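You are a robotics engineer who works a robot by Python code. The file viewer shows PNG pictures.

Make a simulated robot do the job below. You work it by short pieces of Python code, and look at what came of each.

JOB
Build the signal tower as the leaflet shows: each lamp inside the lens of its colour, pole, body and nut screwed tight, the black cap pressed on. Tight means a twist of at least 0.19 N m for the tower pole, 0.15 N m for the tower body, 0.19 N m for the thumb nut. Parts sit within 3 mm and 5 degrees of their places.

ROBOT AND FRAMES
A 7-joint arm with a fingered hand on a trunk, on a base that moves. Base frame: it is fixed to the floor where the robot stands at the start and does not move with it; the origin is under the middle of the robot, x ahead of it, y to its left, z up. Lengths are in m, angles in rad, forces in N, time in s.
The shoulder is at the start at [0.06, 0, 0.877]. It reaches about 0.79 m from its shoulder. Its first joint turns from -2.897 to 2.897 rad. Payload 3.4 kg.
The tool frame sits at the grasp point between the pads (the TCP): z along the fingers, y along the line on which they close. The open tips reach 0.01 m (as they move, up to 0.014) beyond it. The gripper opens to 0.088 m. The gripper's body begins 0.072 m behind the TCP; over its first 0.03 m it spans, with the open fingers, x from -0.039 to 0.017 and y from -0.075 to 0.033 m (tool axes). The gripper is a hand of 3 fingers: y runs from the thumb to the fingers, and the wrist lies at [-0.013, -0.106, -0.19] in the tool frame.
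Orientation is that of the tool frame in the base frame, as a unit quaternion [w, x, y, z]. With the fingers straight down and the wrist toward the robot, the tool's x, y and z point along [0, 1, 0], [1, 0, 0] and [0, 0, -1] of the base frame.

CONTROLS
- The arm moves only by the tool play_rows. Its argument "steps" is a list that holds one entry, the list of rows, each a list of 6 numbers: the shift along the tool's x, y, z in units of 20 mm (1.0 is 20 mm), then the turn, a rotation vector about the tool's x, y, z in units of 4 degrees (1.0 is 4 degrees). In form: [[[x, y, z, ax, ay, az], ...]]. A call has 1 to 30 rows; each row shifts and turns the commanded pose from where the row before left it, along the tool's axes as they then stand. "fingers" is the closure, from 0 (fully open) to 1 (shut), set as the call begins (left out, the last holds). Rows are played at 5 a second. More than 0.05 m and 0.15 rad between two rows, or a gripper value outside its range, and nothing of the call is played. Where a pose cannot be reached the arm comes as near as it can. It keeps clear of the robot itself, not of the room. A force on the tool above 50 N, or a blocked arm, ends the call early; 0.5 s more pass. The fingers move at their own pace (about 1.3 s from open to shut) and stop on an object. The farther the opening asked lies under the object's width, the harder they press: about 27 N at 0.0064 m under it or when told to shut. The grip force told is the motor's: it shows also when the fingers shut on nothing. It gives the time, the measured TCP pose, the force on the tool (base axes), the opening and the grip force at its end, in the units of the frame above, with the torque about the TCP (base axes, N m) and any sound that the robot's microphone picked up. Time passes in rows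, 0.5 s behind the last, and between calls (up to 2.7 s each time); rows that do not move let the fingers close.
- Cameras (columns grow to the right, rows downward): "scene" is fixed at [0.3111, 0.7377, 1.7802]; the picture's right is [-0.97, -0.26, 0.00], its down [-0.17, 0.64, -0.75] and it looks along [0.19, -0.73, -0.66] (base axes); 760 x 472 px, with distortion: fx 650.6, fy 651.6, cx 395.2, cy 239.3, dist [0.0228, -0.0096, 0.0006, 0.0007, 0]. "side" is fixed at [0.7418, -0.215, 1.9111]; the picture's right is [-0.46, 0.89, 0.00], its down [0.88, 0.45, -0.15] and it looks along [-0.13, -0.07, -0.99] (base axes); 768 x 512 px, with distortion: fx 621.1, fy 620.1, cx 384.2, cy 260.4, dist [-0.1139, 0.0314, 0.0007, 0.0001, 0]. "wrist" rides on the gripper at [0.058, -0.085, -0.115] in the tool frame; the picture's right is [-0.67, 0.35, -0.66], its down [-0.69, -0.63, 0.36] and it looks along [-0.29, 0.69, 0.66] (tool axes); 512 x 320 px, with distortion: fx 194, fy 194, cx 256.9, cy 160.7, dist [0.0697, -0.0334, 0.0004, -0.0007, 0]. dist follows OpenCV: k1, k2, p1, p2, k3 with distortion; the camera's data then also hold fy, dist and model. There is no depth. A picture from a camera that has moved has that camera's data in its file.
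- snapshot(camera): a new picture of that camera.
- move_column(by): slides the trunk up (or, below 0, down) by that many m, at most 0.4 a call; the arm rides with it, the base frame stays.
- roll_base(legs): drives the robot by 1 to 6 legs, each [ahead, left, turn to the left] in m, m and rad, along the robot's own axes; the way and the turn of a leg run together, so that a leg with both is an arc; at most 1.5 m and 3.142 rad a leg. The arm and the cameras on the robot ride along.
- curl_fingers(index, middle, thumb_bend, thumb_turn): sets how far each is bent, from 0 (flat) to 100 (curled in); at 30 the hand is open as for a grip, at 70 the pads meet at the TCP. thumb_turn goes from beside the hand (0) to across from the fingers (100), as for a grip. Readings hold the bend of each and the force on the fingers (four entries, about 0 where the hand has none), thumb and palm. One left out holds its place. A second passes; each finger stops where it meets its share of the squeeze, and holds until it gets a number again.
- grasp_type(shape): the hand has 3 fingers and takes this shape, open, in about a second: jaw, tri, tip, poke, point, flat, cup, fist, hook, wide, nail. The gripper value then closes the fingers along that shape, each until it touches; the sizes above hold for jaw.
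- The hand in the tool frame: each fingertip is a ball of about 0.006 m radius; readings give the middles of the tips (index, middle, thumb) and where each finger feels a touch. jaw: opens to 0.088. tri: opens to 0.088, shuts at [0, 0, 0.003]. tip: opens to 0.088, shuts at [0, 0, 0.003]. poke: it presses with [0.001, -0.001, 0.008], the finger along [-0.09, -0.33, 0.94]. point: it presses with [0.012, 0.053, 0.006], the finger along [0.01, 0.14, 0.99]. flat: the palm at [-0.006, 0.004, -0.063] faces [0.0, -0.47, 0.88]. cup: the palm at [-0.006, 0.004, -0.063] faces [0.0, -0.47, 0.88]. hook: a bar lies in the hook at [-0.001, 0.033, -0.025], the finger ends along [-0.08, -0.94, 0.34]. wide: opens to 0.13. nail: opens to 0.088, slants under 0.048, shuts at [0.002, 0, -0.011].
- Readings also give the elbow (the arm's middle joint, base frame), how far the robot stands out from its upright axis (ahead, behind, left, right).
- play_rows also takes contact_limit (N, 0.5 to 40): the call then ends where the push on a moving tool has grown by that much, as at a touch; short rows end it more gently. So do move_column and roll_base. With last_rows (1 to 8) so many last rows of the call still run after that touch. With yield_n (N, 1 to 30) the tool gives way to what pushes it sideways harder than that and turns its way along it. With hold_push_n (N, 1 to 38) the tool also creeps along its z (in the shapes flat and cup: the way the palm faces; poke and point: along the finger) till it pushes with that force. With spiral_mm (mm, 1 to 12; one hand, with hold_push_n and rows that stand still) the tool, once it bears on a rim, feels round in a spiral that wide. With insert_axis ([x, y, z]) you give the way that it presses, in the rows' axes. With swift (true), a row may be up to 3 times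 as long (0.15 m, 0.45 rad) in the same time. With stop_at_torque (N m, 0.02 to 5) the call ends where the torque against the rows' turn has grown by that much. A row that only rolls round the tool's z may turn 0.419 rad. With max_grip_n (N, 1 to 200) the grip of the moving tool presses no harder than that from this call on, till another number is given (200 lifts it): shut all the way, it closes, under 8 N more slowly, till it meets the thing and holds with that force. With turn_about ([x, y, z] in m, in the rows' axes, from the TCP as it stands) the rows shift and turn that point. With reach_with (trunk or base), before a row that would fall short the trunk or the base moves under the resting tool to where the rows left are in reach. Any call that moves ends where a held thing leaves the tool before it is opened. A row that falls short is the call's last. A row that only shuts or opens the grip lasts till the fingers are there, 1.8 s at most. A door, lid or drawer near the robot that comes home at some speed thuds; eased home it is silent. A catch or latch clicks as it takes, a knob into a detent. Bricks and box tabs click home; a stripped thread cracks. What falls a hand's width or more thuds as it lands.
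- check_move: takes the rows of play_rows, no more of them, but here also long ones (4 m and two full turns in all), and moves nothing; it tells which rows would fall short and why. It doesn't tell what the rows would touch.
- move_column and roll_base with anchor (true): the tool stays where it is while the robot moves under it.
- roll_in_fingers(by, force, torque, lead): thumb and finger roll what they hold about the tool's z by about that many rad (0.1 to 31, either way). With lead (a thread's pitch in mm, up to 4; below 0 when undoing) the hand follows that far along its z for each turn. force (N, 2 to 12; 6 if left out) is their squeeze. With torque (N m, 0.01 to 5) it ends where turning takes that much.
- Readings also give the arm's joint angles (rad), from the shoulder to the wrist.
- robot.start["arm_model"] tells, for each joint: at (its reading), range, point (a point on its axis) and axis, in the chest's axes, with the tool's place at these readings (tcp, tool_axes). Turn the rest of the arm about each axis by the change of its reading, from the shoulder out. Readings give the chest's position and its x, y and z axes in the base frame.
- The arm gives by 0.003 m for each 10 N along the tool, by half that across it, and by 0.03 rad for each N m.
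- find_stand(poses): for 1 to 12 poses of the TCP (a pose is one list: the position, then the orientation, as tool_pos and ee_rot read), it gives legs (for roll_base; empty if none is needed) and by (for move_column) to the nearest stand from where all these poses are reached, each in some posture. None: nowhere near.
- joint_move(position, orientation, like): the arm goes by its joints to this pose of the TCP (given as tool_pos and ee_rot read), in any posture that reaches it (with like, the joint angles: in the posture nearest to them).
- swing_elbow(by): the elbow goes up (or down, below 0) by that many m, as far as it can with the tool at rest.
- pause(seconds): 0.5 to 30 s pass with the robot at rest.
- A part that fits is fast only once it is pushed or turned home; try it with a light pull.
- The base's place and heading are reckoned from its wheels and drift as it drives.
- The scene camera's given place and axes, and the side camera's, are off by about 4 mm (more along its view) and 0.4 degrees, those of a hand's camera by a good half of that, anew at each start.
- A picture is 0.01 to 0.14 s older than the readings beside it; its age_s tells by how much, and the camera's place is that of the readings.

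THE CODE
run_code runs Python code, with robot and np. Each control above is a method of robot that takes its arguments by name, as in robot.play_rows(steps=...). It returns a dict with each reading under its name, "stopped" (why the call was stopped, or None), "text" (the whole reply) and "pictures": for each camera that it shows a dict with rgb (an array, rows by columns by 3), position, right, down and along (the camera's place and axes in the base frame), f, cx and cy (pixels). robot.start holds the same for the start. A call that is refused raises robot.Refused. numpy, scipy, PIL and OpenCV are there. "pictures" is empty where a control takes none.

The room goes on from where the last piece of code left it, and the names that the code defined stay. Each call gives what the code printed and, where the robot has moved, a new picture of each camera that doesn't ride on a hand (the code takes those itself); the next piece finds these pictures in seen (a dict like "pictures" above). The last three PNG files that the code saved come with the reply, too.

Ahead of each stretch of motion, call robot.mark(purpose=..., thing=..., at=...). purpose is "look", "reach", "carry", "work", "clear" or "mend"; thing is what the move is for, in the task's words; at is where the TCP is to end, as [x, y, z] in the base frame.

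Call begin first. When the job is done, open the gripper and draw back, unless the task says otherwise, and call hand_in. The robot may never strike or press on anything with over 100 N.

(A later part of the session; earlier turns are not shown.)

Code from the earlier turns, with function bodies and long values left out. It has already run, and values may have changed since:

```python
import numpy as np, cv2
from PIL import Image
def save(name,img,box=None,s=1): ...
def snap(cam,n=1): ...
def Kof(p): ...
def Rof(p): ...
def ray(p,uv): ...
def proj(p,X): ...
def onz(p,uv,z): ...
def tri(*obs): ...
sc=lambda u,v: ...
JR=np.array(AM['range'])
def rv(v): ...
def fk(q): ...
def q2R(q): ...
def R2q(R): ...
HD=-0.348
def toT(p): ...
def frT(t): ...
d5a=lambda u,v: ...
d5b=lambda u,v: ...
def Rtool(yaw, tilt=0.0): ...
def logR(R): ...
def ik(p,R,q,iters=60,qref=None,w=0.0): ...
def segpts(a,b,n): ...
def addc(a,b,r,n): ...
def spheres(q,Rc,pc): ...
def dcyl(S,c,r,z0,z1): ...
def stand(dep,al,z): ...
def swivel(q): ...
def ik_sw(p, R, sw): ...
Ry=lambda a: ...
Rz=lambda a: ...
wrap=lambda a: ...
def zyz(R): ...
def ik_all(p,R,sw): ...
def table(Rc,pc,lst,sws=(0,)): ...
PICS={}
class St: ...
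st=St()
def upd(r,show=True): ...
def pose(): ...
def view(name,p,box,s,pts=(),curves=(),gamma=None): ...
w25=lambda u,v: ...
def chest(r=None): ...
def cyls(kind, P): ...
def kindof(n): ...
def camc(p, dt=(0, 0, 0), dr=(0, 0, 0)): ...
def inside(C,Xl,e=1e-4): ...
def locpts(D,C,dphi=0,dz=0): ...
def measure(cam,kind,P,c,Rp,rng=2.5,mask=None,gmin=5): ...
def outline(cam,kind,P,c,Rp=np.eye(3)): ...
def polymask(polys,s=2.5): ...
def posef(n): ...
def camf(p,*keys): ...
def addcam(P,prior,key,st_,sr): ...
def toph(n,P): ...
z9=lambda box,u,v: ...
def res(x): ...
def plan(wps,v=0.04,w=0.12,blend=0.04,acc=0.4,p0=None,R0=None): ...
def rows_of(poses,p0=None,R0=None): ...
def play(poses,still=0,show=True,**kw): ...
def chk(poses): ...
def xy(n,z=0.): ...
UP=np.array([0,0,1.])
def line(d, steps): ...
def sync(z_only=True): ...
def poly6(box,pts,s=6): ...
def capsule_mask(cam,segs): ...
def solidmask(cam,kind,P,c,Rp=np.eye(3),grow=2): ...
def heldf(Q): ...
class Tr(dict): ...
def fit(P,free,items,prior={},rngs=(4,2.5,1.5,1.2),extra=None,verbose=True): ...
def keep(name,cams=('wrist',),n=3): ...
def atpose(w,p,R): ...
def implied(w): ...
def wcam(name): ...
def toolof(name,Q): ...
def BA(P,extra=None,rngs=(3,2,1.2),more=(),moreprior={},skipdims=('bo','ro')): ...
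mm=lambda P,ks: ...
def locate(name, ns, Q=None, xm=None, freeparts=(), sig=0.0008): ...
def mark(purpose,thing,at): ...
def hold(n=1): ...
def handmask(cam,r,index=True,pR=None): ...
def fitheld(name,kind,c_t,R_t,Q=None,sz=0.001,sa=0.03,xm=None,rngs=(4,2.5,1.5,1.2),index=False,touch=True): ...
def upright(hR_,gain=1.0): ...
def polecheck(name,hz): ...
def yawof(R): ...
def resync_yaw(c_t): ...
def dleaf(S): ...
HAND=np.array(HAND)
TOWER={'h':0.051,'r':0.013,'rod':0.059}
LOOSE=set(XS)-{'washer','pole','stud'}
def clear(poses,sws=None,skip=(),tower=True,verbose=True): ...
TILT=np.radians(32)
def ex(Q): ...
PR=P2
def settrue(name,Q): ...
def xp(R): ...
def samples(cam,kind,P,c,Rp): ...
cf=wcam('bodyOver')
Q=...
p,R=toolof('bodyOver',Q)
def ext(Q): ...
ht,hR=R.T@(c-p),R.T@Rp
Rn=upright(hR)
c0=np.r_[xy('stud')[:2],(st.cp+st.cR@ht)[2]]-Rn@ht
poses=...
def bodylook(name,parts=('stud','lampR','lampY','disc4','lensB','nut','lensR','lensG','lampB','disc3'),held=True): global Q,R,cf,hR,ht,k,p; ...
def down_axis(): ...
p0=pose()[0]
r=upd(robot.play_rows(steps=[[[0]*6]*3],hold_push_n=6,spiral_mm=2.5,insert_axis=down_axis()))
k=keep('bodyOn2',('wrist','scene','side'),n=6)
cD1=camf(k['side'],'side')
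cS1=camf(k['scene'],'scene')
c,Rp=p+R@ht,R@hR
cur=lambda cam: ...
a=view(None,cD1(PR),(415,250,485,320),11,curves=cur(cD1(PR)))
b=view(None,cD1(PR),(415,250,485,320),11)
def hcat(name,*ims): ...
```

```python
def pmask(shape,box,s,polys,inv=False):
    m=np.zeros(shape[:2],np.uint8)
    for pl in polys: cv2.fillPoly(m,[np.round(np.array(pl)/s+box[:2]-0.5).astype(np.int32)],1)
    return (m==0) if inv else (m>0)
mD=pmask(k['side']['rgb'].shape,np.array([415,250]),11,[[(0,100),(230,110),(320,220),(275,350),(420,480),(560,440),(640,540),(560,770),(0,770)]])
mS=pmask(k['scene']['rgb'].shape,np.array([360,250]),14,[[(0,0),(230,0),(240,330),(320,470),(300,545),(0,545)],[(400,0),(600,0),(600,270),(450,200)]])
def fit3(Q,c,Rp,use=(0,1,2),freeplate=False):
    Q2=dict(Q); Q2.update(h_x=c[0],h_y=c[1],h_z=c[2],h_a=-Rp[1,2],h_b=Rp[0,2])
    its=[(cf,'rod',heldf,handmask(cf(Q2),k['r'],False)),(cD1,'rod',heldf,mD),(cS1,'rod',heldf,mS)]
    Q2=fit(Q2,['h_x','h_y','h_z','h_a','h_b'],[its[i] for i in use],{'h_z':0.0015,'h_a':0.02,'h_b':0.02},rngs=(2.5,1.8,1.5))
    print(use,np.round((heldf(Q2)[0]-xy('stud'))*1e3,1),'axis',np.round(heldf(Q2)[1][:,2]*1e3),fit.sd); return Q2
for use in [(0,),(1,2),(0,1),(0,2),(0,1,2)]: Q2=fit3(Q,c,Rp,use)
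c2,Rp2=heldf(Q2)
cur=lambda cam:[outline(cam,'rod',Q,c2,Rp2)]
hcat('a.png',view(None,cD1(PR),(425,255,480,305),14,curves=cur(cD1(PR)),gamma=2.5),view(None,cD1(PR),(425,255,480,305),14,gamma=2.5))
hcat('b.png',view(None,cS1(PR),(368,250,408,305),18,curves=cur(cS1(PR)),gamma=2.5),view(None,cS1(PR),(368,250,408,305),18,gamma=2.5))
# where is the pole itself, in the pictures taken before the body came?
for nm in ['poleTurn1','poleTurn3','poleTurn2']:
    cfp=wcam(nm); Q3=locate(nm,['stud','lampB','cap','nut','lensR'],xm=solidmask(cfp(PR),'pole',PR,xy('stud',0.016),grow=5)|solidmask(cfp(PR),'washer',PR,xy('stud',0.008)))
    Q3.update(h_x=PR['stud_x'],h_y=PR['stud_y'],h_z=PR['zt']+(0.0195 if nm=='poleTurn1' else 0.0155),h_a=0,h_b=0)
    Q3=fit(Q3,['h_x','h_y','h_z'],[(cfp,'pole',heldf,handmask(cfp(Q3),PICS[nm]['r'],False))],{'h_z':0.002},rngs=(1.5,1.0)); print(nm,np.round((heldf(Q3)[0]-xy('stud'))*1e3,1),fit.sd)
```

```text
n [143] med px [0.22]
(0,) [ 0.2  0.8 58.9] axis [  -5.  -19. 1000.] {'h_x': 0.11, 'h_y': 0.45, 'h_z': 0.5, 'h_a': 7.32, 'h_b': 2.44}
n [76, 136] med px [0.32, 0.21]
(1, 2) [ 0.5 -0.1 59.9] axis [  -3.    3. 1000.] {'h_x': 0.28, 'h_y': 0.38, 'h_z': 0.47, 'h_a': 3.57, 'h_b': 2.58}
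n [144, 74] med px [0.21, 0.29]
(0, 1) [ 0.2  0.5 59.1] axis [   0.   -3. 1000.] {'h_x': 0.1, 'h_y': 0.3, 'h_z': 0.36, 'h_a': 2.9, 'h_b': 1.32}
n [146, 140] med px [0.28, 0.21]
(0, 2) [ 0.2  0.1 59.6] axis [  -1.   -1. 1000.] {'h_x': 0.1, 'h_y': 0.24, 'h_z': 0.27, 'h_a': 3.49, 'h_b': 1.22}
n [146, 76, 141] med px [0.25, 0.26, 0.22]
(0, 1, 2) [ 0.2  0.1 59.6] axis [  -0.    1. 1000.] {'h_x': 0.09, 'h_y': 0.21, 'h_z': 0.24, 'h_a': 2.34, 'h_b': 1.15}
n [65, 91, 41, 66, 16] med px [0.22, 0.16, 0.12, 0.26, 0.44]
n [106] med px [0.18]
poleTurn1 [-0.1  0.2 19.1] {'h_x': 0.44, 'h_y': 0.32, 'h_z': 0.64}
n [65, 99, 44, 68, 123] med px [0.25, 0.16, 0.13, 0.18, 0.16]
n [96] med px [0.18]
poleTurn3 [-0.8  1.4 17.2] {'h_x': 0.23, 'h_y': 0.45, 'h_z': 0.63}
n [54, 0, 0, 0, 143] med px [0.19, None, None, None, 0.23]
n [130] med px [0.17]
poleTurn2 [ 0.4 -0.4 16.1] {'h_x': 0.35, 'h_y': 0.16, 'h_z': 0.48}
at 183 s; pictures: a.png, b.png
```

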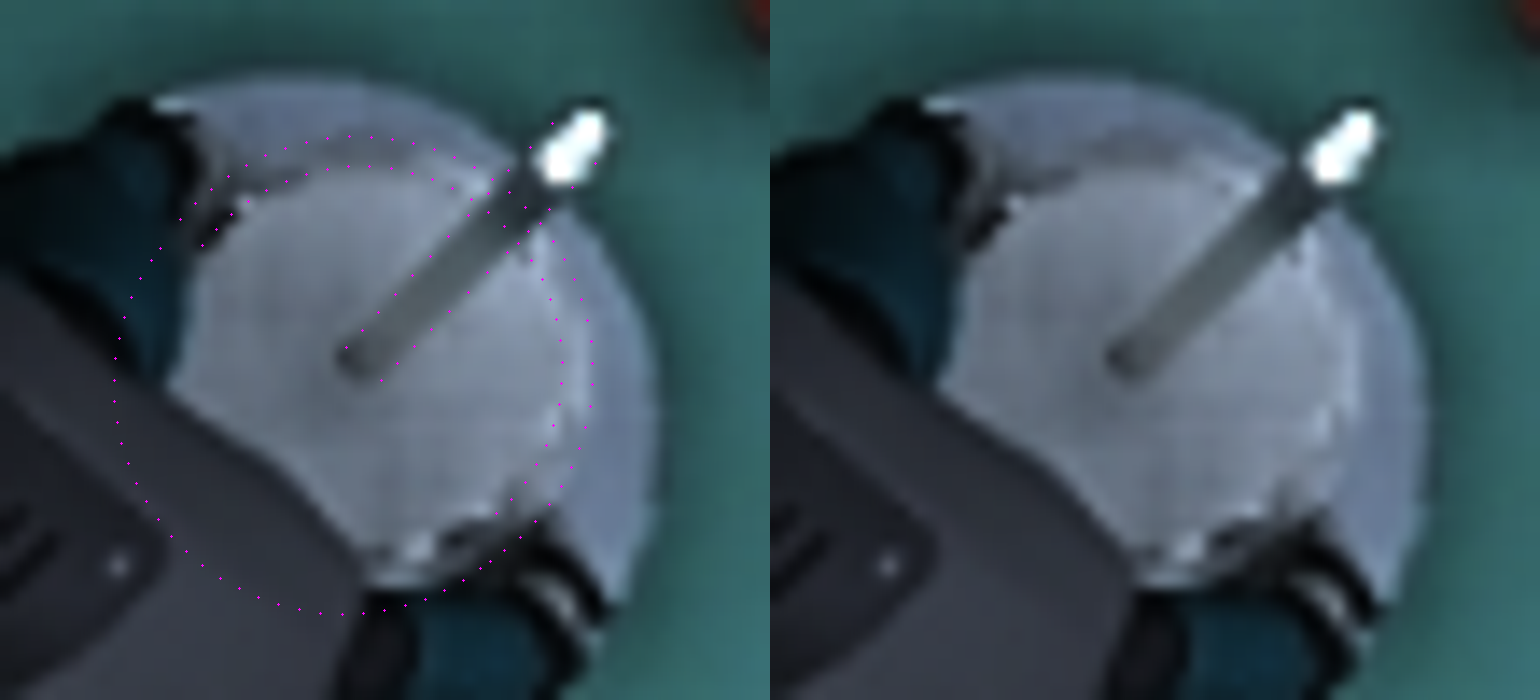

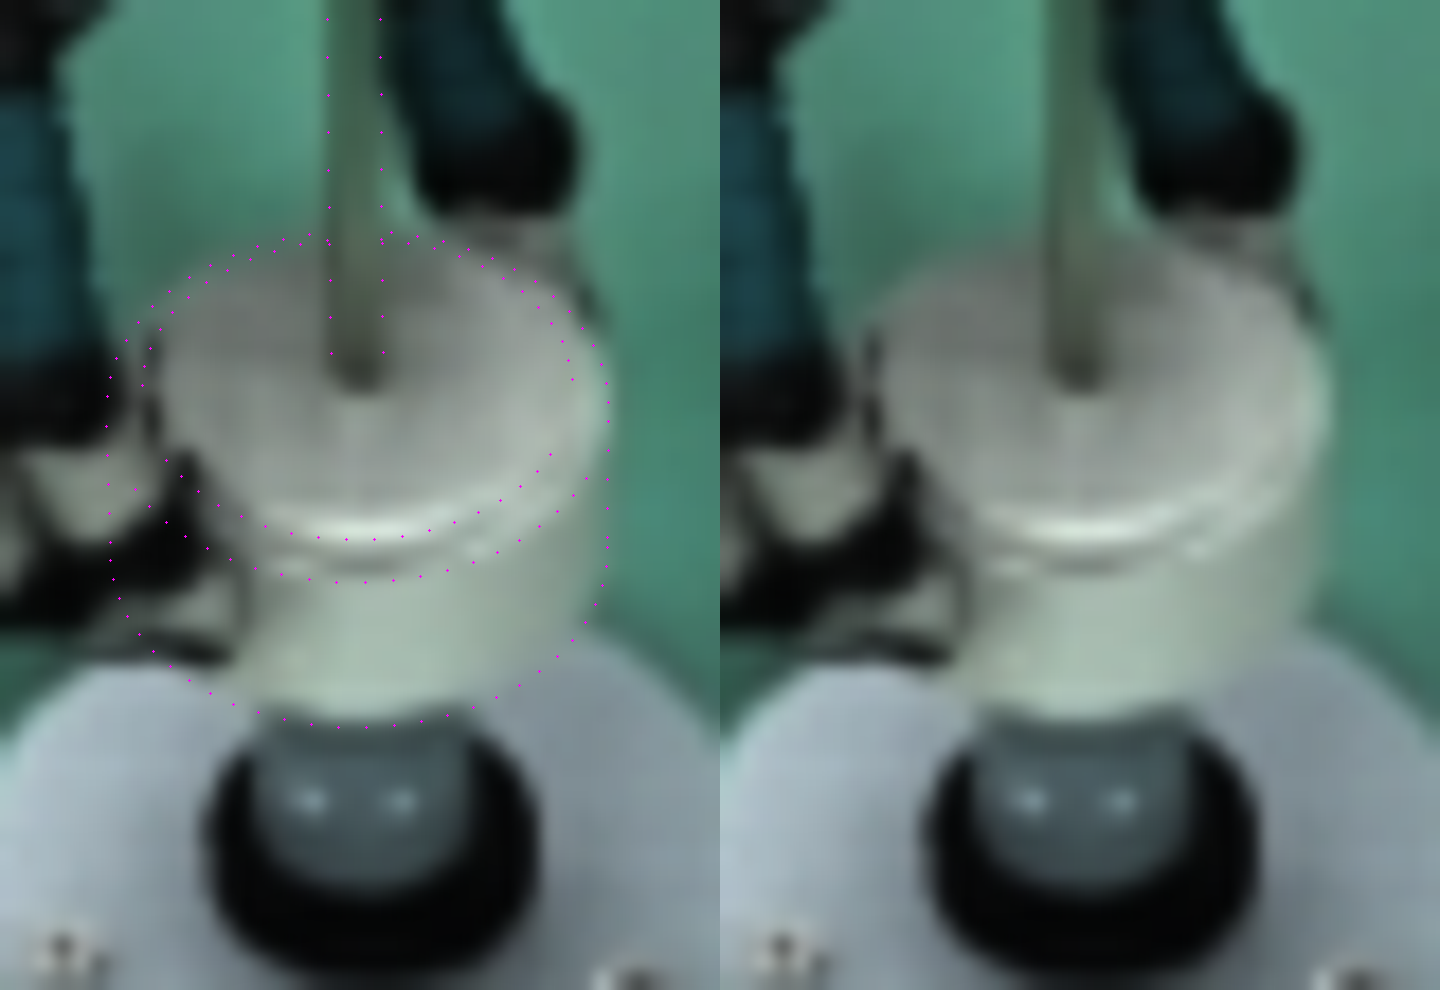

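```python
def simq(poses,q=None,p0=None,R0=None,wts=np.ones(7),Rcpc=None):
    Rc,pc=Rcpc or chest(); q=np.array(st.r['joint angles'] if q is None else q,float); out=[]; Wi=np.diag(1/wts)
    for p_,R_ in poses:
        pt,Rt=Rc.T@(p_-pc),Rc.T@R_
        for i in range(40):
            pp,RR,P_,A_=fk(q); e=np.r_[pt-pp,0.2*logR(Rt@RR.T)]
            if np.linalg.norm(e)<2e-4: break
            J=np.vstack([np.cross(A_,pp-P_).T,0.2*A_.T]); dq=Wi@J.T@np.linalg.solve(J@Wi@J.T+1e-4*np.eye(6),e)
            dq*=min(1,0.05/np.abs(dq).max()); q=np.clip(q+dq,JR[:,0],JR[:,1])
        out.append(q.copy())
    return out
# validate on the last carry
qa=PICS['gripBody2']['r']['joint angles']; pa_=np.array(PICS['gripBody2']['r']['tool_pos']); Ra=q2R(PICS['gripBody2']['r']['ee_rot'])
Rn=Rtool(HD+np.radians(85),TILT); tg=np.array(PICS['bodyOver']['r']['tool_pos'])
ps=plan([(pa_+UP*0.075,None),(frT([0.25,0.2,0.885]),Rtool(HD+np.radians(15),TILT)),(tg+UP*0.012,Rn),(tg,Rn)],v=0.03,w=0.11,blend=0.06,acc=0.25,p0=pa_,R0=Ra)
print(simq(ps,qa)[-1],PICS['bodyOver']['r']['joint angles'])
def stroke(deg,n,c=None,acc=0.4,dz=0.):
    c=xy('stud') if c is None else c
    sp=np.minimum(1,acc*np.minimum(np.arange(1,n+1),np.arange(n,0,-1))); fr=np.cumsum(sp)/sp.sum()
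    return [(c+rv(UP*np.radians(deg)*f_)@(st.cp-c)+UP*dz*f_,rv(UP*np.radians(deg)*f_)@st.cR) for f_ in fr]
p,R=toolof('bodyOn2',Q); st.cp,st.cR=p.copy(),R.copy()
ps=stroke(-165,24); qs=simq(ps); Rc,pc=chest()
for (p_,R_),q in list(zip(ps,qs))[::2]:
    S=spheres(q,Rc,pc); print(round(yawof(R_)),np.round(q,2),'sw',round(np.degrees(swivel(q))),'rod',round(dcyl(S[len(HAND):],xy('stud'),0.003,0,1.07).min()*1e3),'low',np.round((S[len(HAND):,2]-S[len(HAND):,3]).min(),3))
chk(ps)
```

```text
[ 0.5056  1.5288  1.5119  1.5492 -0.752   1.1653 -0.4508] [0.51, 1.525, 1.508, 1.553, -0.747, 1.154, -0.456]
82 [ 0.54  1.49  1.45  1.6  -0.73  1.06 -0.45] sw -82 rod 98 low 0.962
68 [ 0.65  1.42  1.41  1.78 -0.77  0.83 -0.24] sw -78 rod 98 low 0.962
54 [ 0.73  1.27  1.35  1.97 -0.83  0.54  0.04] sw -69 rod 98 low 0.962
39 [ 0.72  0.99  1.23  2.13 -0.84  0.2   0.38] sw -52 rod 98 low 0.962
24 [ 0.5   0.58  0.96  2.27 -0.64 -0.14  0.64] sw -27 rod 98 low 0.962
9 [ 0.1   0.36  0.63  2.37 -0.16 -0.31  0.6 ] sw -12 rod 98 low 0.962
-5 [-0.26  0.29  0.4   2.41  0.45 -0.4   0.37] sw -6 rod 98 low 0.962
-20 [-0.47  0.29  0.33  2.4   1.01 -0.54  0.15] sw -6 rod 98 low 0.962
-35 [-0.56  0.35  0.36  2.32  1.41 -0.72  0.05] sw -7 rod 98 low 0.962
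-49 [-0.62  0.43  0.4   2.2   1.68 -0.92  0.04] sw -9 rod 98 low 0.962
-64 [-0.67  0.53  0.41  2.04  1.89 -1.11  0.08] sw -12 rod 98 low 0.962
-77 [-0.7   0.62  0.41  1.88  2.04 -1.27  0.13] sw -13 rod 93 low 0.962
every row is in reach
at 183 s; pictures: scene, side
```

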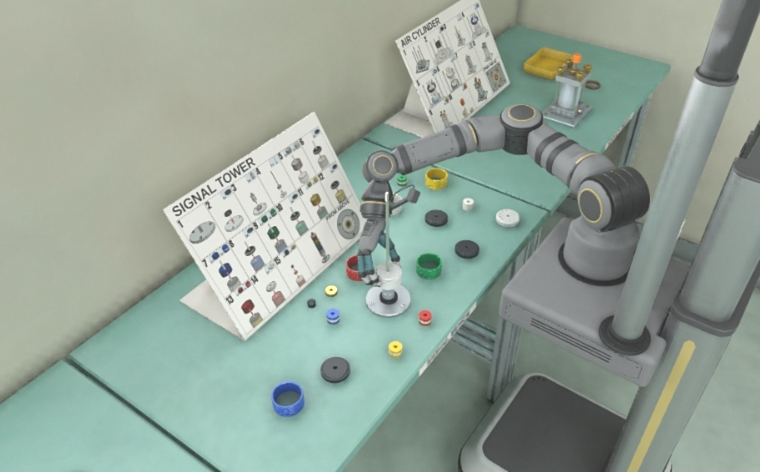

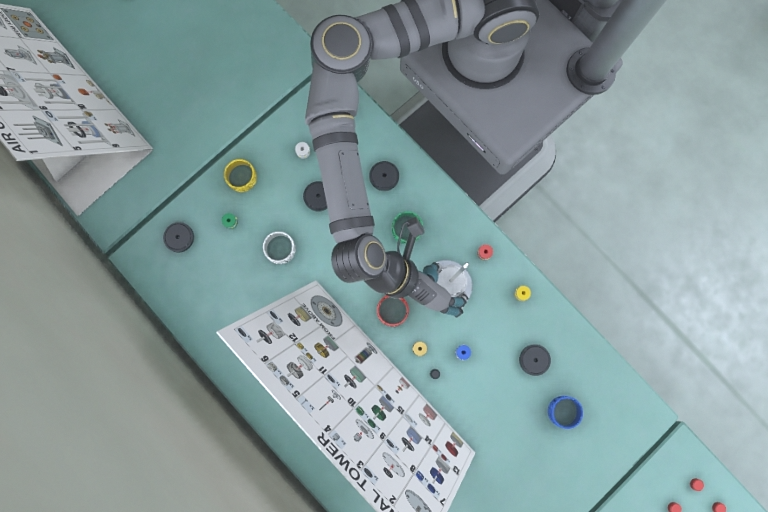

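```python
mark('work','tower body',st.cp-UP*0.001)
p0=pose()[0]
ps=stroke(-165,30)
r=play(ps,hold_push_n=3,insert_axis=down_axis(),stop_at_torque=0.22); print((pose()[0]-p0)*1e3,yawof(pose()[1]))
sync(False)
def bodylook3(name,parts,hz):
    global Q,p,R,cf,k,cD1,cS1,ht,hR
    k=keep(name,('wrist','scene','side')); cf=wcam(name); cD1=camf(k['side'],'side'); cS1=camf(k['scene'],'scene')
    c=xy('stud',hz)
    Q=locate(name,parts,xm=solidmask(cf(PR),'rod',PR,c,grow=4)|solidmask(cf(PR),'washer',PR,xy('stud',0.008))|solidmask(cf(PR),'pole',PR,xy('stud',0.015))); p,R=toolof(name,Q)
    Q.update(h_x=c[0],h_y=c[1],h_z=c[2],h_a=0,h_b=0)
    Q=fit(Q,['h_x','h_y','h_z','h_a','h_b'],[(cf,'rod',heldf,handmask(cf(Q),k['r'],False))],{'h_x':0.0005,'h_y':0.0005,'h_z':0.003,'h_a':0.01,'h_b':0.01},rngs=(2.5,1.8,1.2))
    c,Rp=heldf(Q); ht,hR=R.T@(c-p),R.T@Rp
    print('true-cmd',np.round((p-st.cp)*1e3,1),'body base rel. stud',np.round((c-xy('stud'))*1e3,1),'axis',np.round(Rp[:,2]*1e3),'in tool',np.round(ht*1e3,1))
    view('a.png',cf(Q),(0,0,512,320),3,curves=[outline(cf(Q),'rod',Q,c,Rp)]+[outline(cf(Q),kindof(n),Q,xy(n)) for n in parts])
bodylook3('bodyTurn1',('stud','lensG','lensR','disc3','disc2','lampW','cover','lensW'),0.0585)
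```

```text
stopped: None
time_s 189.0; tool_pos [0.5788, -0.1698, 0.8554]; ee_rot [0.027, 0.96, -0.088, 0.266]; contact_force [-3.1, 0.5, 1.3]; moment [-0.05, 0.06, 0.05]; grip_width 0.0437; grip_force 20.2; finger forces [12.2, 6.3, 0.0, 0.0, 18.9, 0.1]; fingertips [[0.0062, 0.027, 0.0029], [-0.0097, 0.0269, 0.0037], [0.0, -0.0344, 0.0019]]; joint angles [-0.696, 0.649, 0.414, 1.838, 2.066, -1.312, 0.148]; elbow [0.3474, -0.2264, 1.2191]
  * touch : [[0.0044, 0.0237, 0.0024], [-0.0086, 0.0241, 0.0041], [-0.0008, -0.0305, 0.0032]]
  * joints allow a turn about the tool's z of : [3.491, -6.109]
rows 30 meas-cmd mm [-1.1  0.8 -1.1] mrad [-2.6  0.2 -3.5]
[-7.1 -3.6  0.1] -80.61578663622025
n [52, 21, 212, 0, 43, 42, 61, 124] med px [0.33, 0.31, 0.14, None, 0.35, 0.23, 0.16, 0.37]
n [135] med px [0.27]
true-cmd [ 1.6 -1.4 -0.2] body base rel. stud [ 0.3 -0.  58.6] axis [   4.    3. 1000.] in tool [-6.5 -3.5 13.6]
at 189 s; pictures: scene, side, a.png
```

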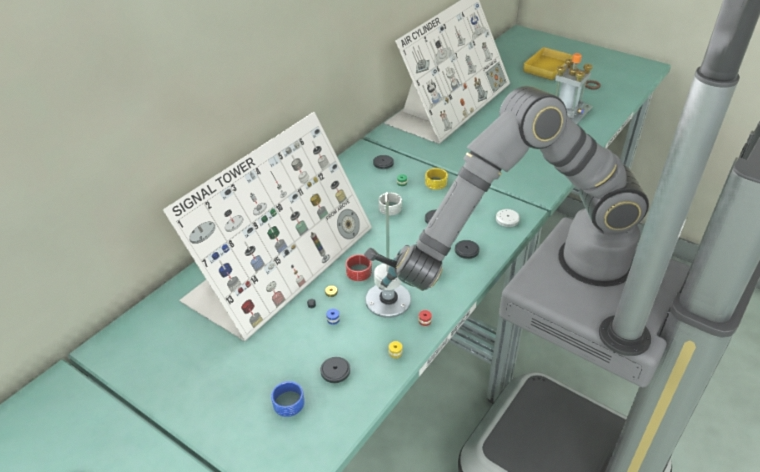

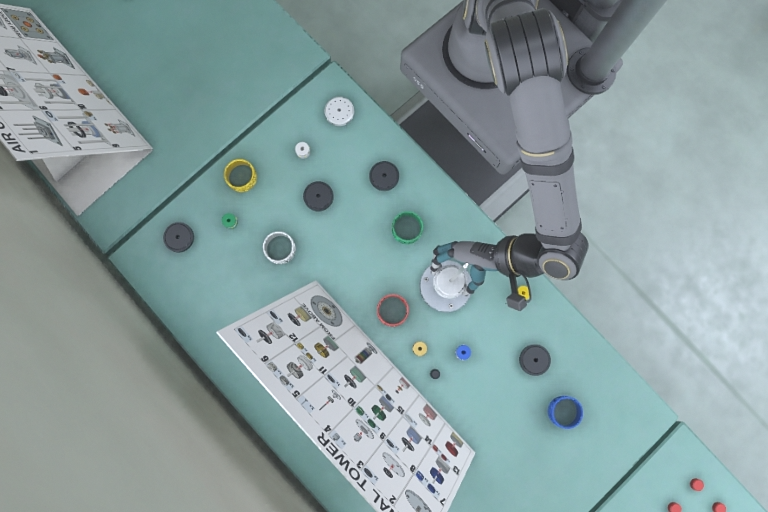

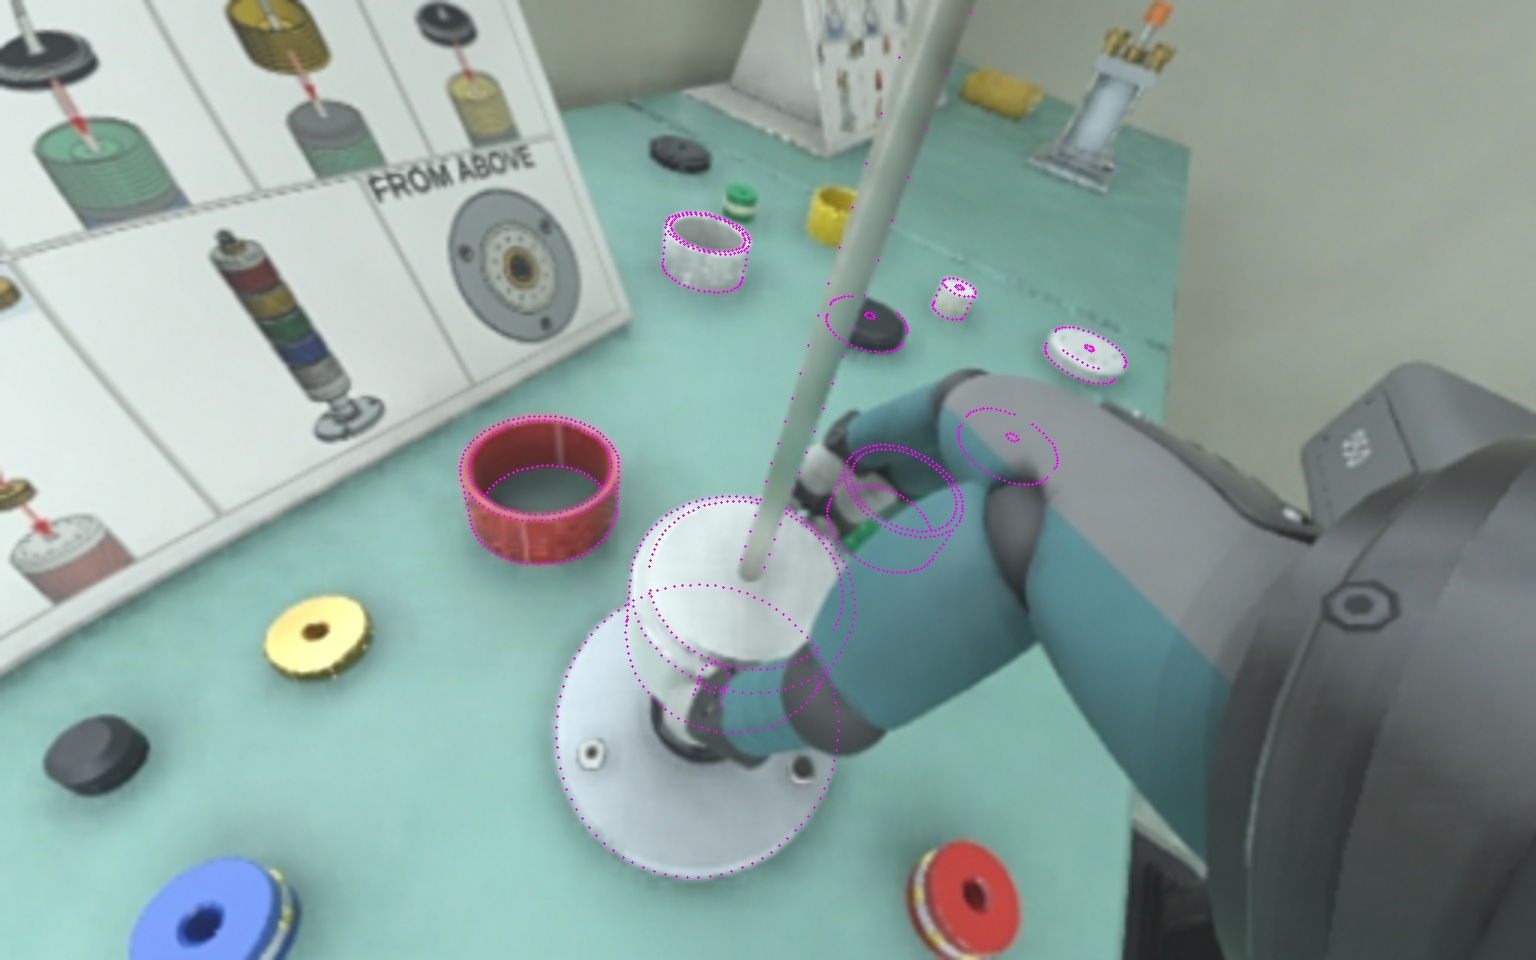

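```python
p,R=toolof('bodyTurn1',Q); st.cp,st.cR=p.copy(),R.copy()
mark('work','tower body',st.cp+UP*0.002)
r=play(line(UP,[0.0006]*4),still=2,contact_limit=6.5)
```

```text
stopped: None
time_s 190.4; tool_pos [0.5786, -0.1698, 0.8555]; ee_rot [0.029, 0.96, -0.087, 0.266]; contact_force [-2.1, 0.9, -0.1]; moment [-0.03, 0.02, 0.06]; grip_width 0.0436; grip_force 20.2; finger forces [12.3, 6.0, 0.0, 0.0, 19.0, 0.0]; fingertips [[0.0062, 0.027, 0.0029], [-0.0097, 0.0269, 0.0037], [0.0, -0.0344, 0.0019]]; joint angles [-0.698, 0.651, 0.414, 1.836, 2.066, -1.319, 0.15]; elbow [0.3476, -0.2247, 1.2207]
  * mean force : [-2.24, 0.94, 0.12]
  * touch : [[0.0054, 0.0243, 0.0029], [-0.009, 0.0233, 0.0042], [0.0008, -0.0299, 0.0026]]
  * joints allow a turn about the tool's z of : [3.491, -6.109]
rows 6 meas-cmd mm [-1.8  1.4 -2.1] mrad [-3.6 -2.   1.2]
at 190 s; pictures: scene, side
```

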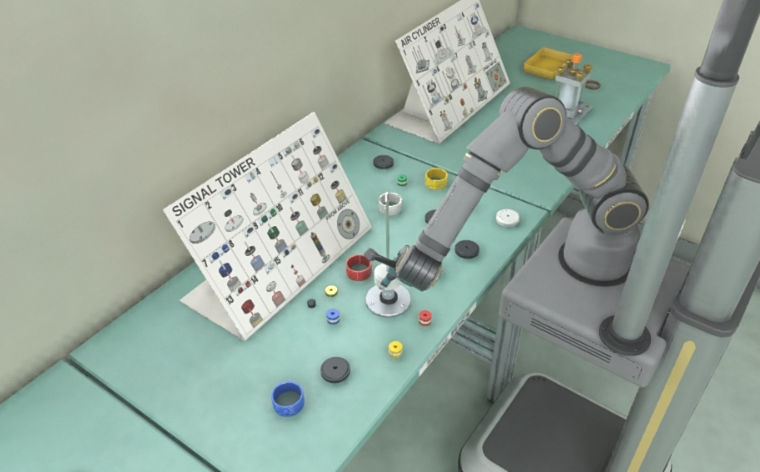

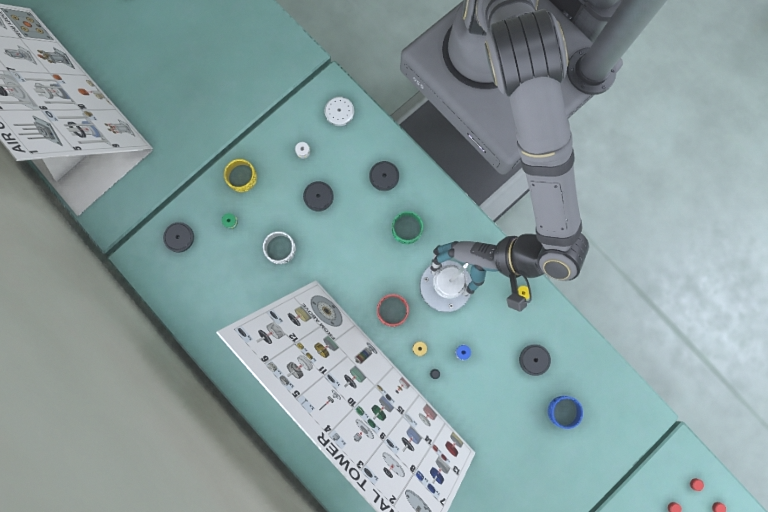

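```python
r=play(line(UP,[0.0007]*4),still=2,contact_limit=5)
```

```text
stopped: stopped in row 5: the force on the tool changed by as much as was asked; the commanded pose now lies on the row's line, as far along as the tool got
time_s 191.9; tool_pos [0.5789, -0.1705, 0.8569]; ee_rot [0.031, 0.96, -0.088, 0.264]; contact_force [-2.2, 2.1, -3.2]; moment [-0.01, 0.03, -0.03]; grip_width 0.0437; grip_force 19.7; finger forces [12.3, 6.1, 0.0, 0.0, 19.5, 0.1]; fingertips [[0.005, 0.027, 0.0028], [-0.0088, 0.0269, 0.0037], [-0.0012, -0.0337, 0.0019]]; joint angles [-0.698, 0.651, 0.415, 1.834, 2.068, -1.323, 0.145]; elbow [0.3476, -0.2247, 1.2207]
  * touch : [[0.0051, 0.024, 0.0036], [-0.0088, 0.0238, 0.0036], [0.0005, -0.0298, 0.0023]]
  * joints allow a turn about the tool's z of : [3.491, -6.109]
  * stopped in row 5 : the force on the tool changed by as much as was asked; the commanded pose now lies on the row's line, as far along as the tool got
rows 6 meas-cmd mm [-1.5  0.7 -3.5] mrad [-6.6  2.2 -1.9]
at 192 s; pictures: scene, side
```

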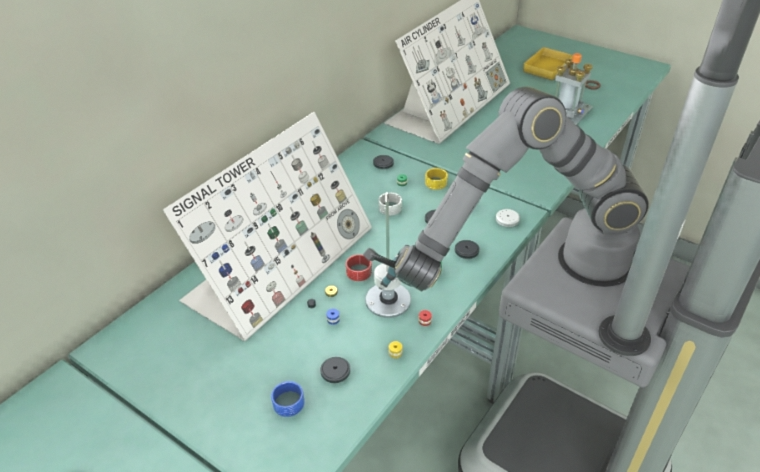

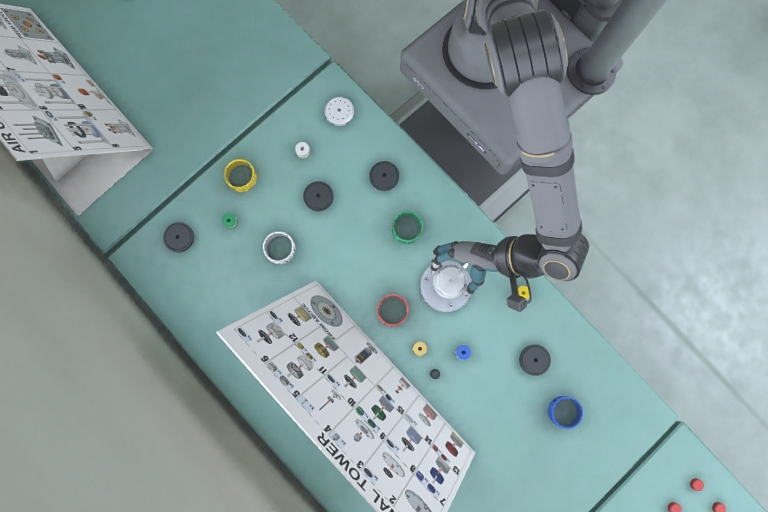

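```python
TOWER.update(h=0.084,r=0.028,rod=0.282)
def clearq(poses,skip=(),tower=True,q=None,verbose=True,Rcpc=None,armonly=False):
    Rc,pc=Rcpc or chest(); qs=simq(poses,q,Rcpc=(Rc,pc)); best={}; err=0
    for i,((p_,R_),q_) in enumerate(zip(poses,qs)):
        err=max(err,np.linalg.norm(Rc@fk(q_)[0]+pc-p_))
        S=spheres(q_,Rc,pc); d={'leaf':dleaf(S)}
        if tower:
            d['tower']=dcyl(S,xy('stud'),TOWER['r'],0,PR['zt']+TOWER['h']); d['trod']=dcyl(S,xy('stud'),0.003,0,PR['zt']+TOWER['rod'])
            if armonly: d['tower'][:14]=1; d['trod'][:14]=1
        for n in LOOSE:
            if n in skip: continue
            d[n]=np.min([dcyl(S,xy(n),ro,0,PR['zt']+z1) for ri,ro,z0,z1 in cyls(kindof(n),PR)],0)
        for k_,v in d.items():
            if k_ not in best or v.min()<best[k_][0]: best[k_]=(v.min(),i,int(v.argmin()))
    A=np.array(qs); lim=np.minimum(A-JR[:,0],JR[:,1]-A).min(0); st_=np.abs(np.diff(np.vstack([st.r['joint angles'] if q is None else q,A]),axis=0)).max()
    if verbose: print('n %d err %.0f lim %.2f(j%d) step %.2f q'%(len(poses),err*1e3,lim.min(),lim.argmin()+1,st_),np.round(qs[-1],2),'sw %d |'%np.degrees(swivel(qs[-1])),', '.join('%s %d(r%d,s%d)'%(k_,v[0]*1e3,v[1],v[2]) for k_,v in sorted(best.items(),key=lambda kv:kv[1][0])[:4]))
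    return qs
p,R=pose(); st.cp=np.r_[st.cp[:2],0.8567]
ztip=PR['zt']+0.0586+PR['ro_h']
for yaw in (-80,-50,-20,10,40):
    Rn=Rtool(HD+np.radians(yaw)); Rm=Rtool(HD+np.radians((yaw-80)/2),TILT)
    top=np.r_[xy('stud')[:2],ztip+0.022]
    poses=hold(2)+plan([(st.cp+UP*0.035-xp(st.cR)*0.015,None),(np.r_[xy('stud')[:2],ztip-0.02]-xp(Rm)*0.02,Rm),(top,Rn)],v=0.035,w=0.12,blend=0.03)
    print(yaw,end=' '); clearq(poses)
```

```text
-80 n 14 err 5 lim 0.00(j6) step 0.16 q [-0.68  0.55  0.36  1.04  2.47 -2.01 -0.88] sw -12 | tower 3(r0,s12), trod 13(r0,s12), lensG 65(r0,s0), lensR 77(r0,s0)
-50 n 14 err 0 lim 0.31(j6) step 0.21 q [-0.53  0.32  0.52  1.38  2.37 -1.69 -1.25] sw -10 | tower 3(r0,s12), trod 13(r0,s12), lensG 65(r0,s0), lensR 77(r0,s0)
-20 n 16 err 0 lim 0.40(j5) step 0.21 q [-0.51  0.08  0.43  1.66  2.46 -1.27 -1.71] sw -2 | tower 3(r0,s12), trod 13(r0,s12), lensG 65(r0,s0), lensR 77(r0,s0)
10 n 19 err 0 lim 0.16(j5) step 0.22 q [-0.63 -0.08  0.16  1.83  2.7  -0.9  -2.34] sw 0 | tower 3(r0,s12), trod 13(r0,s12), lensG 65(r0,s0), lensR 77(r0,s0)
40 n 23 err 0 lim 0.00(j5) step 0.24 q [-1.75 -0.23 -0.98  1.86  2.86 -0.77 -3.  ] sw -13 | tower 3(r0,s12), trod 13(r0,s12), lensG 65(r0,s0), lensR 77(r0,s0)
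at 192 s; pictures: none, as the robot has not moved
```

```python
yaw=-30; Rn=Rtool(HD+np.radians(yaw)); Rm=Rtool(HD+np.radians((yaw-80)/2),TILT)
top=np.r_[xy('stud')[:2],ztip+0.024]
poses=hold(3)+plan([(st.cp+UP*0.035-xp(st.cR)*0.015,None),(np.r_[xy('stud')[:2],ztip-0.02]-xp(Rm)*0.02,Rm),(top,Rn)],v=0.035,w=0.12,blend=0.03)
clearq(poses)
mark('reach','tower body',top-UP*0.033)
if chk(poses):
    r=play(poses,fingers=0.05)
    upd(robot.grasp_type(shape='tip'))
k=keep('preRod',('wrist','scene','side')); cf=wcam('preRod'); cD1=camf(k['side'],'side'); cS1=camf(k['scene'],'scene')
c=xy('stud',0.0586)
view('a.png',cf(PR),(0,0,512,320),3,curves=[outline(cf(PR),'rod',PR,c),outline(cf(PR),'stud',PR,xy('stud'))],pts=[c+UP*PR['ro_h']])
view('b.png',cf(PR),(190,160,270,240),14,pts=[c+UP*PR['ro_h']])
```

```text
n 16 err 0 lim 0.44(j5) step 0.21 q [-0.5   0.15  0.48  1.57  2.42 -1.42 -1.55] sw -4 | tower 3(r0,s12), trod 13(r0,s12), lensG 65(r0,s0), lensR 77(r0,s0)
every row is in reach
stopped: None
time_s 196.6; tool_pos [0.5791, -0.1675, 1.088]; ee_rot [0.003, 0.939, 0.344, 0.0]; contact_force [0.0, 0.2, -0.1]; moment [0.0, -0.01, 0.0]; grip_width 0.081; grip_force 0.0; finger forces [0.0, 0.1, 0.1, 0.0, 0.0, 0.0]; fingertips [[0.0045, 0.0436, 0.0037], [-0.0098, 0.0482, 0.003], [0.0001, -0.0497, 0.0014]]; joint angles [-0.494, 0.154, 0.49, 1.571, 2.414, -1.422, -1.546]; elbow [0.2465, -0.2736, 1.2854]
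  * joints allow a turn about the tool's z of : [0.873, -0.873]
rows 16 meas-cmd mm [-2.9  0.5  0.5] mrad [-5.6 -2.1  3.1]
stopped: None
time_s 197.5; tool_pos [0.5792, -0.1676, 1.0881]; ee_rot [0.002, 0.939, 0.343, 0.001]; contact_force [0.4, -1.0, -0.5]; moment [-0.03, 0.0, 0.01]; grip_width 0.0793; grip_force 0.1; finger forces [0.1, 0.1, 0.0, 0.1, 0.1, 0.0]; fingertips [[-0.0002, 0.0461, 0.0031], [-0.0081, -0.0035, -0.0367], [0.0002, -0.0502, 0.0013]]; joint angles [-0.494, 0.152, 0.49, 1.573, 2.414, -1.421, -1.545]; elbow [0.2465, -0.2736, 1.2854]
at 203 s; pictures: scene, side, a.png, b.png
```

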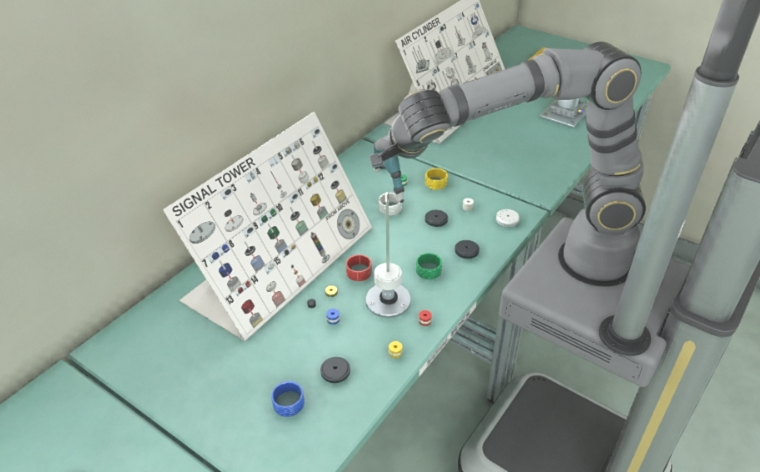

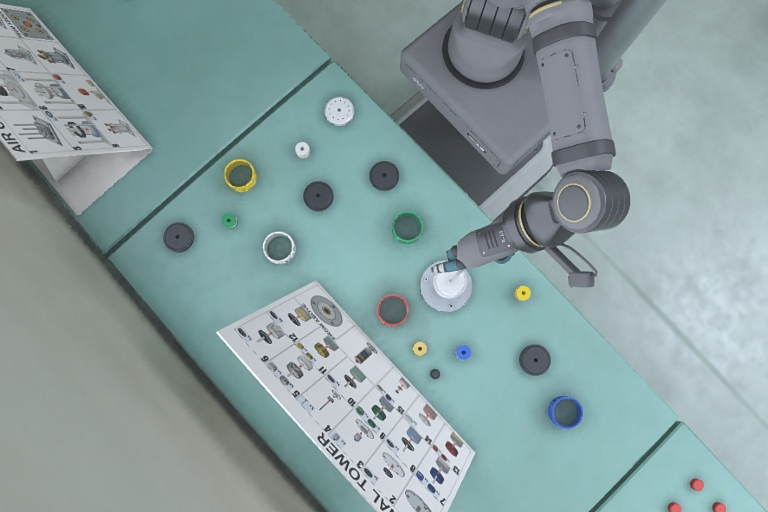

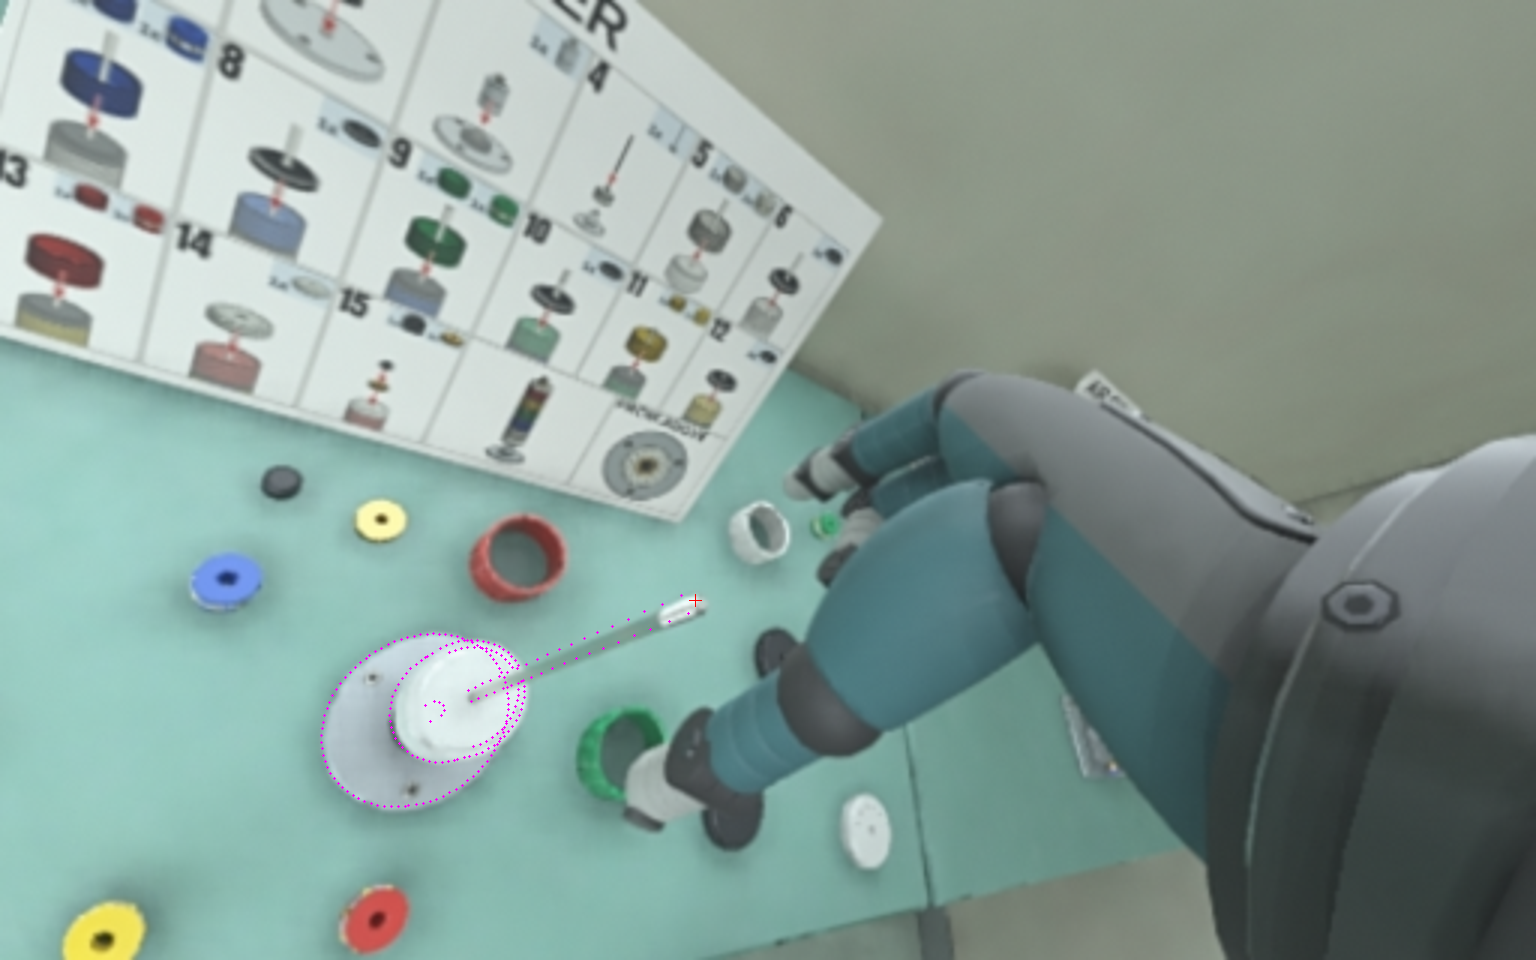

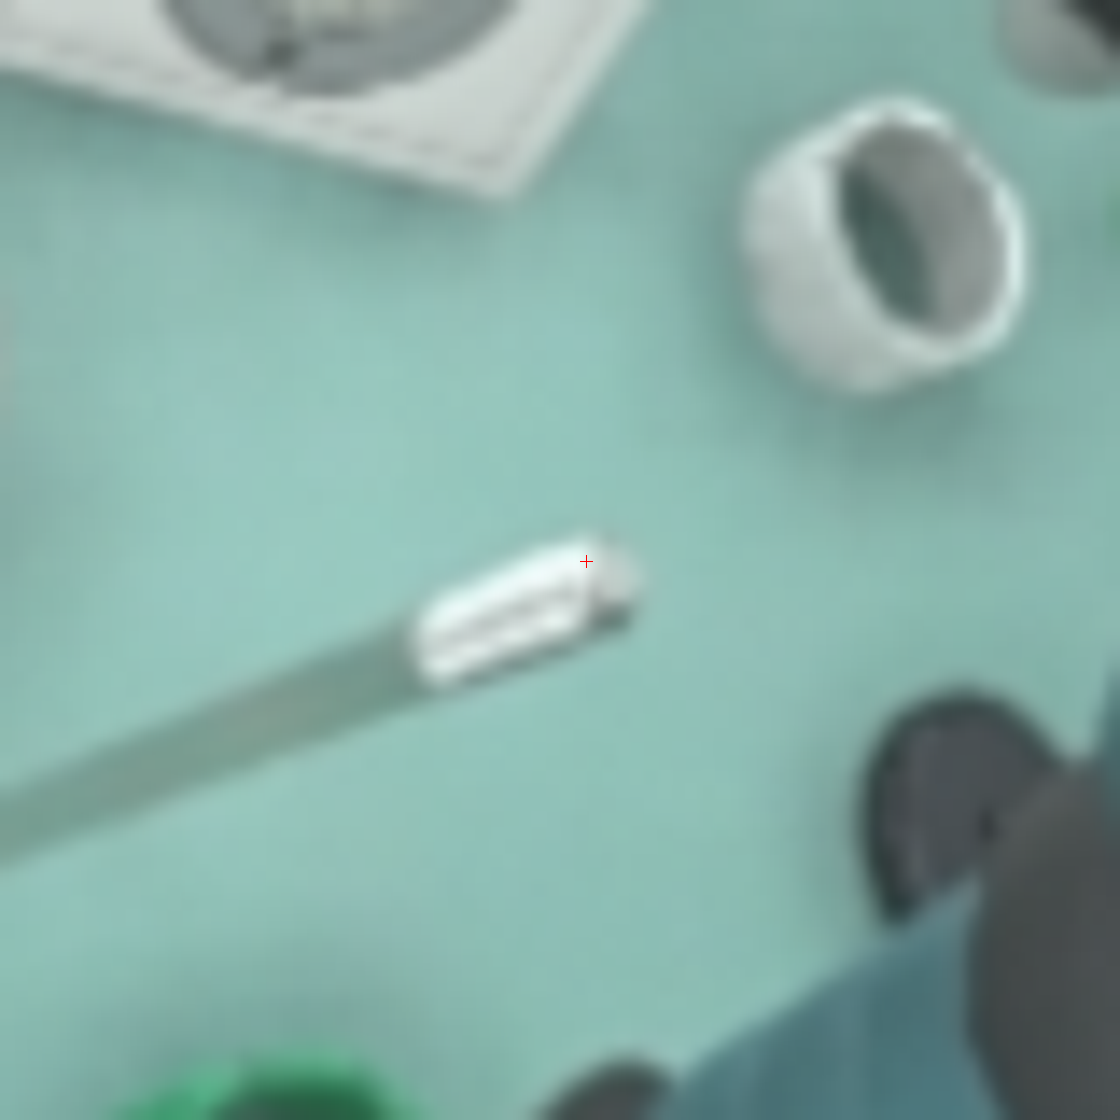

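```python
Q=locate('preRod',['lampB','cap','nut','lensR','lampR','lampY','cover','lensW','lensG','stud'],xm=solidmask(cf(PR),'rod',PR,c,grow=3)); p,R=toolof('preRod',Q)
uW=(190+612/14-.5,160+582/14-.5)
print('tip on z',onz(cf(Q),uW,ztip)-xy('stud'))
hcat('a.png',view(None,cD1(PR),(445,250,480,285),20,pts=[c+UP*PR['ro_h']]),view(None,cS1(PR),(370,178,405,213),20,pts=[c+UP*PR['ro_h']]))
print('true-cmd',(p-st.cp)*1e3,(p-pose()[0])*1e3)
view('b.png',cf(Q),(100,170,260,280),8,curves=[outline(cf(Q),'rod',Q,c)],pts=[c+UP*PR['ro_h']])
```

```text
n [36, 18, 34, 113, 34, 25, 40, 103, 72, 58] med px [0.33, 0.23, 0.14, 0.21, 0.23, 0.26, 0.17, 0.32, 0.29, 0.32]
tip on z [-0.0008 -0.0003  0.282 ]
true-cmd [-2.4712  1.5967  0.5225] [ 0.3632  1.1695 -0.0718]
at 203 s; pictures: a.png, b.png
```

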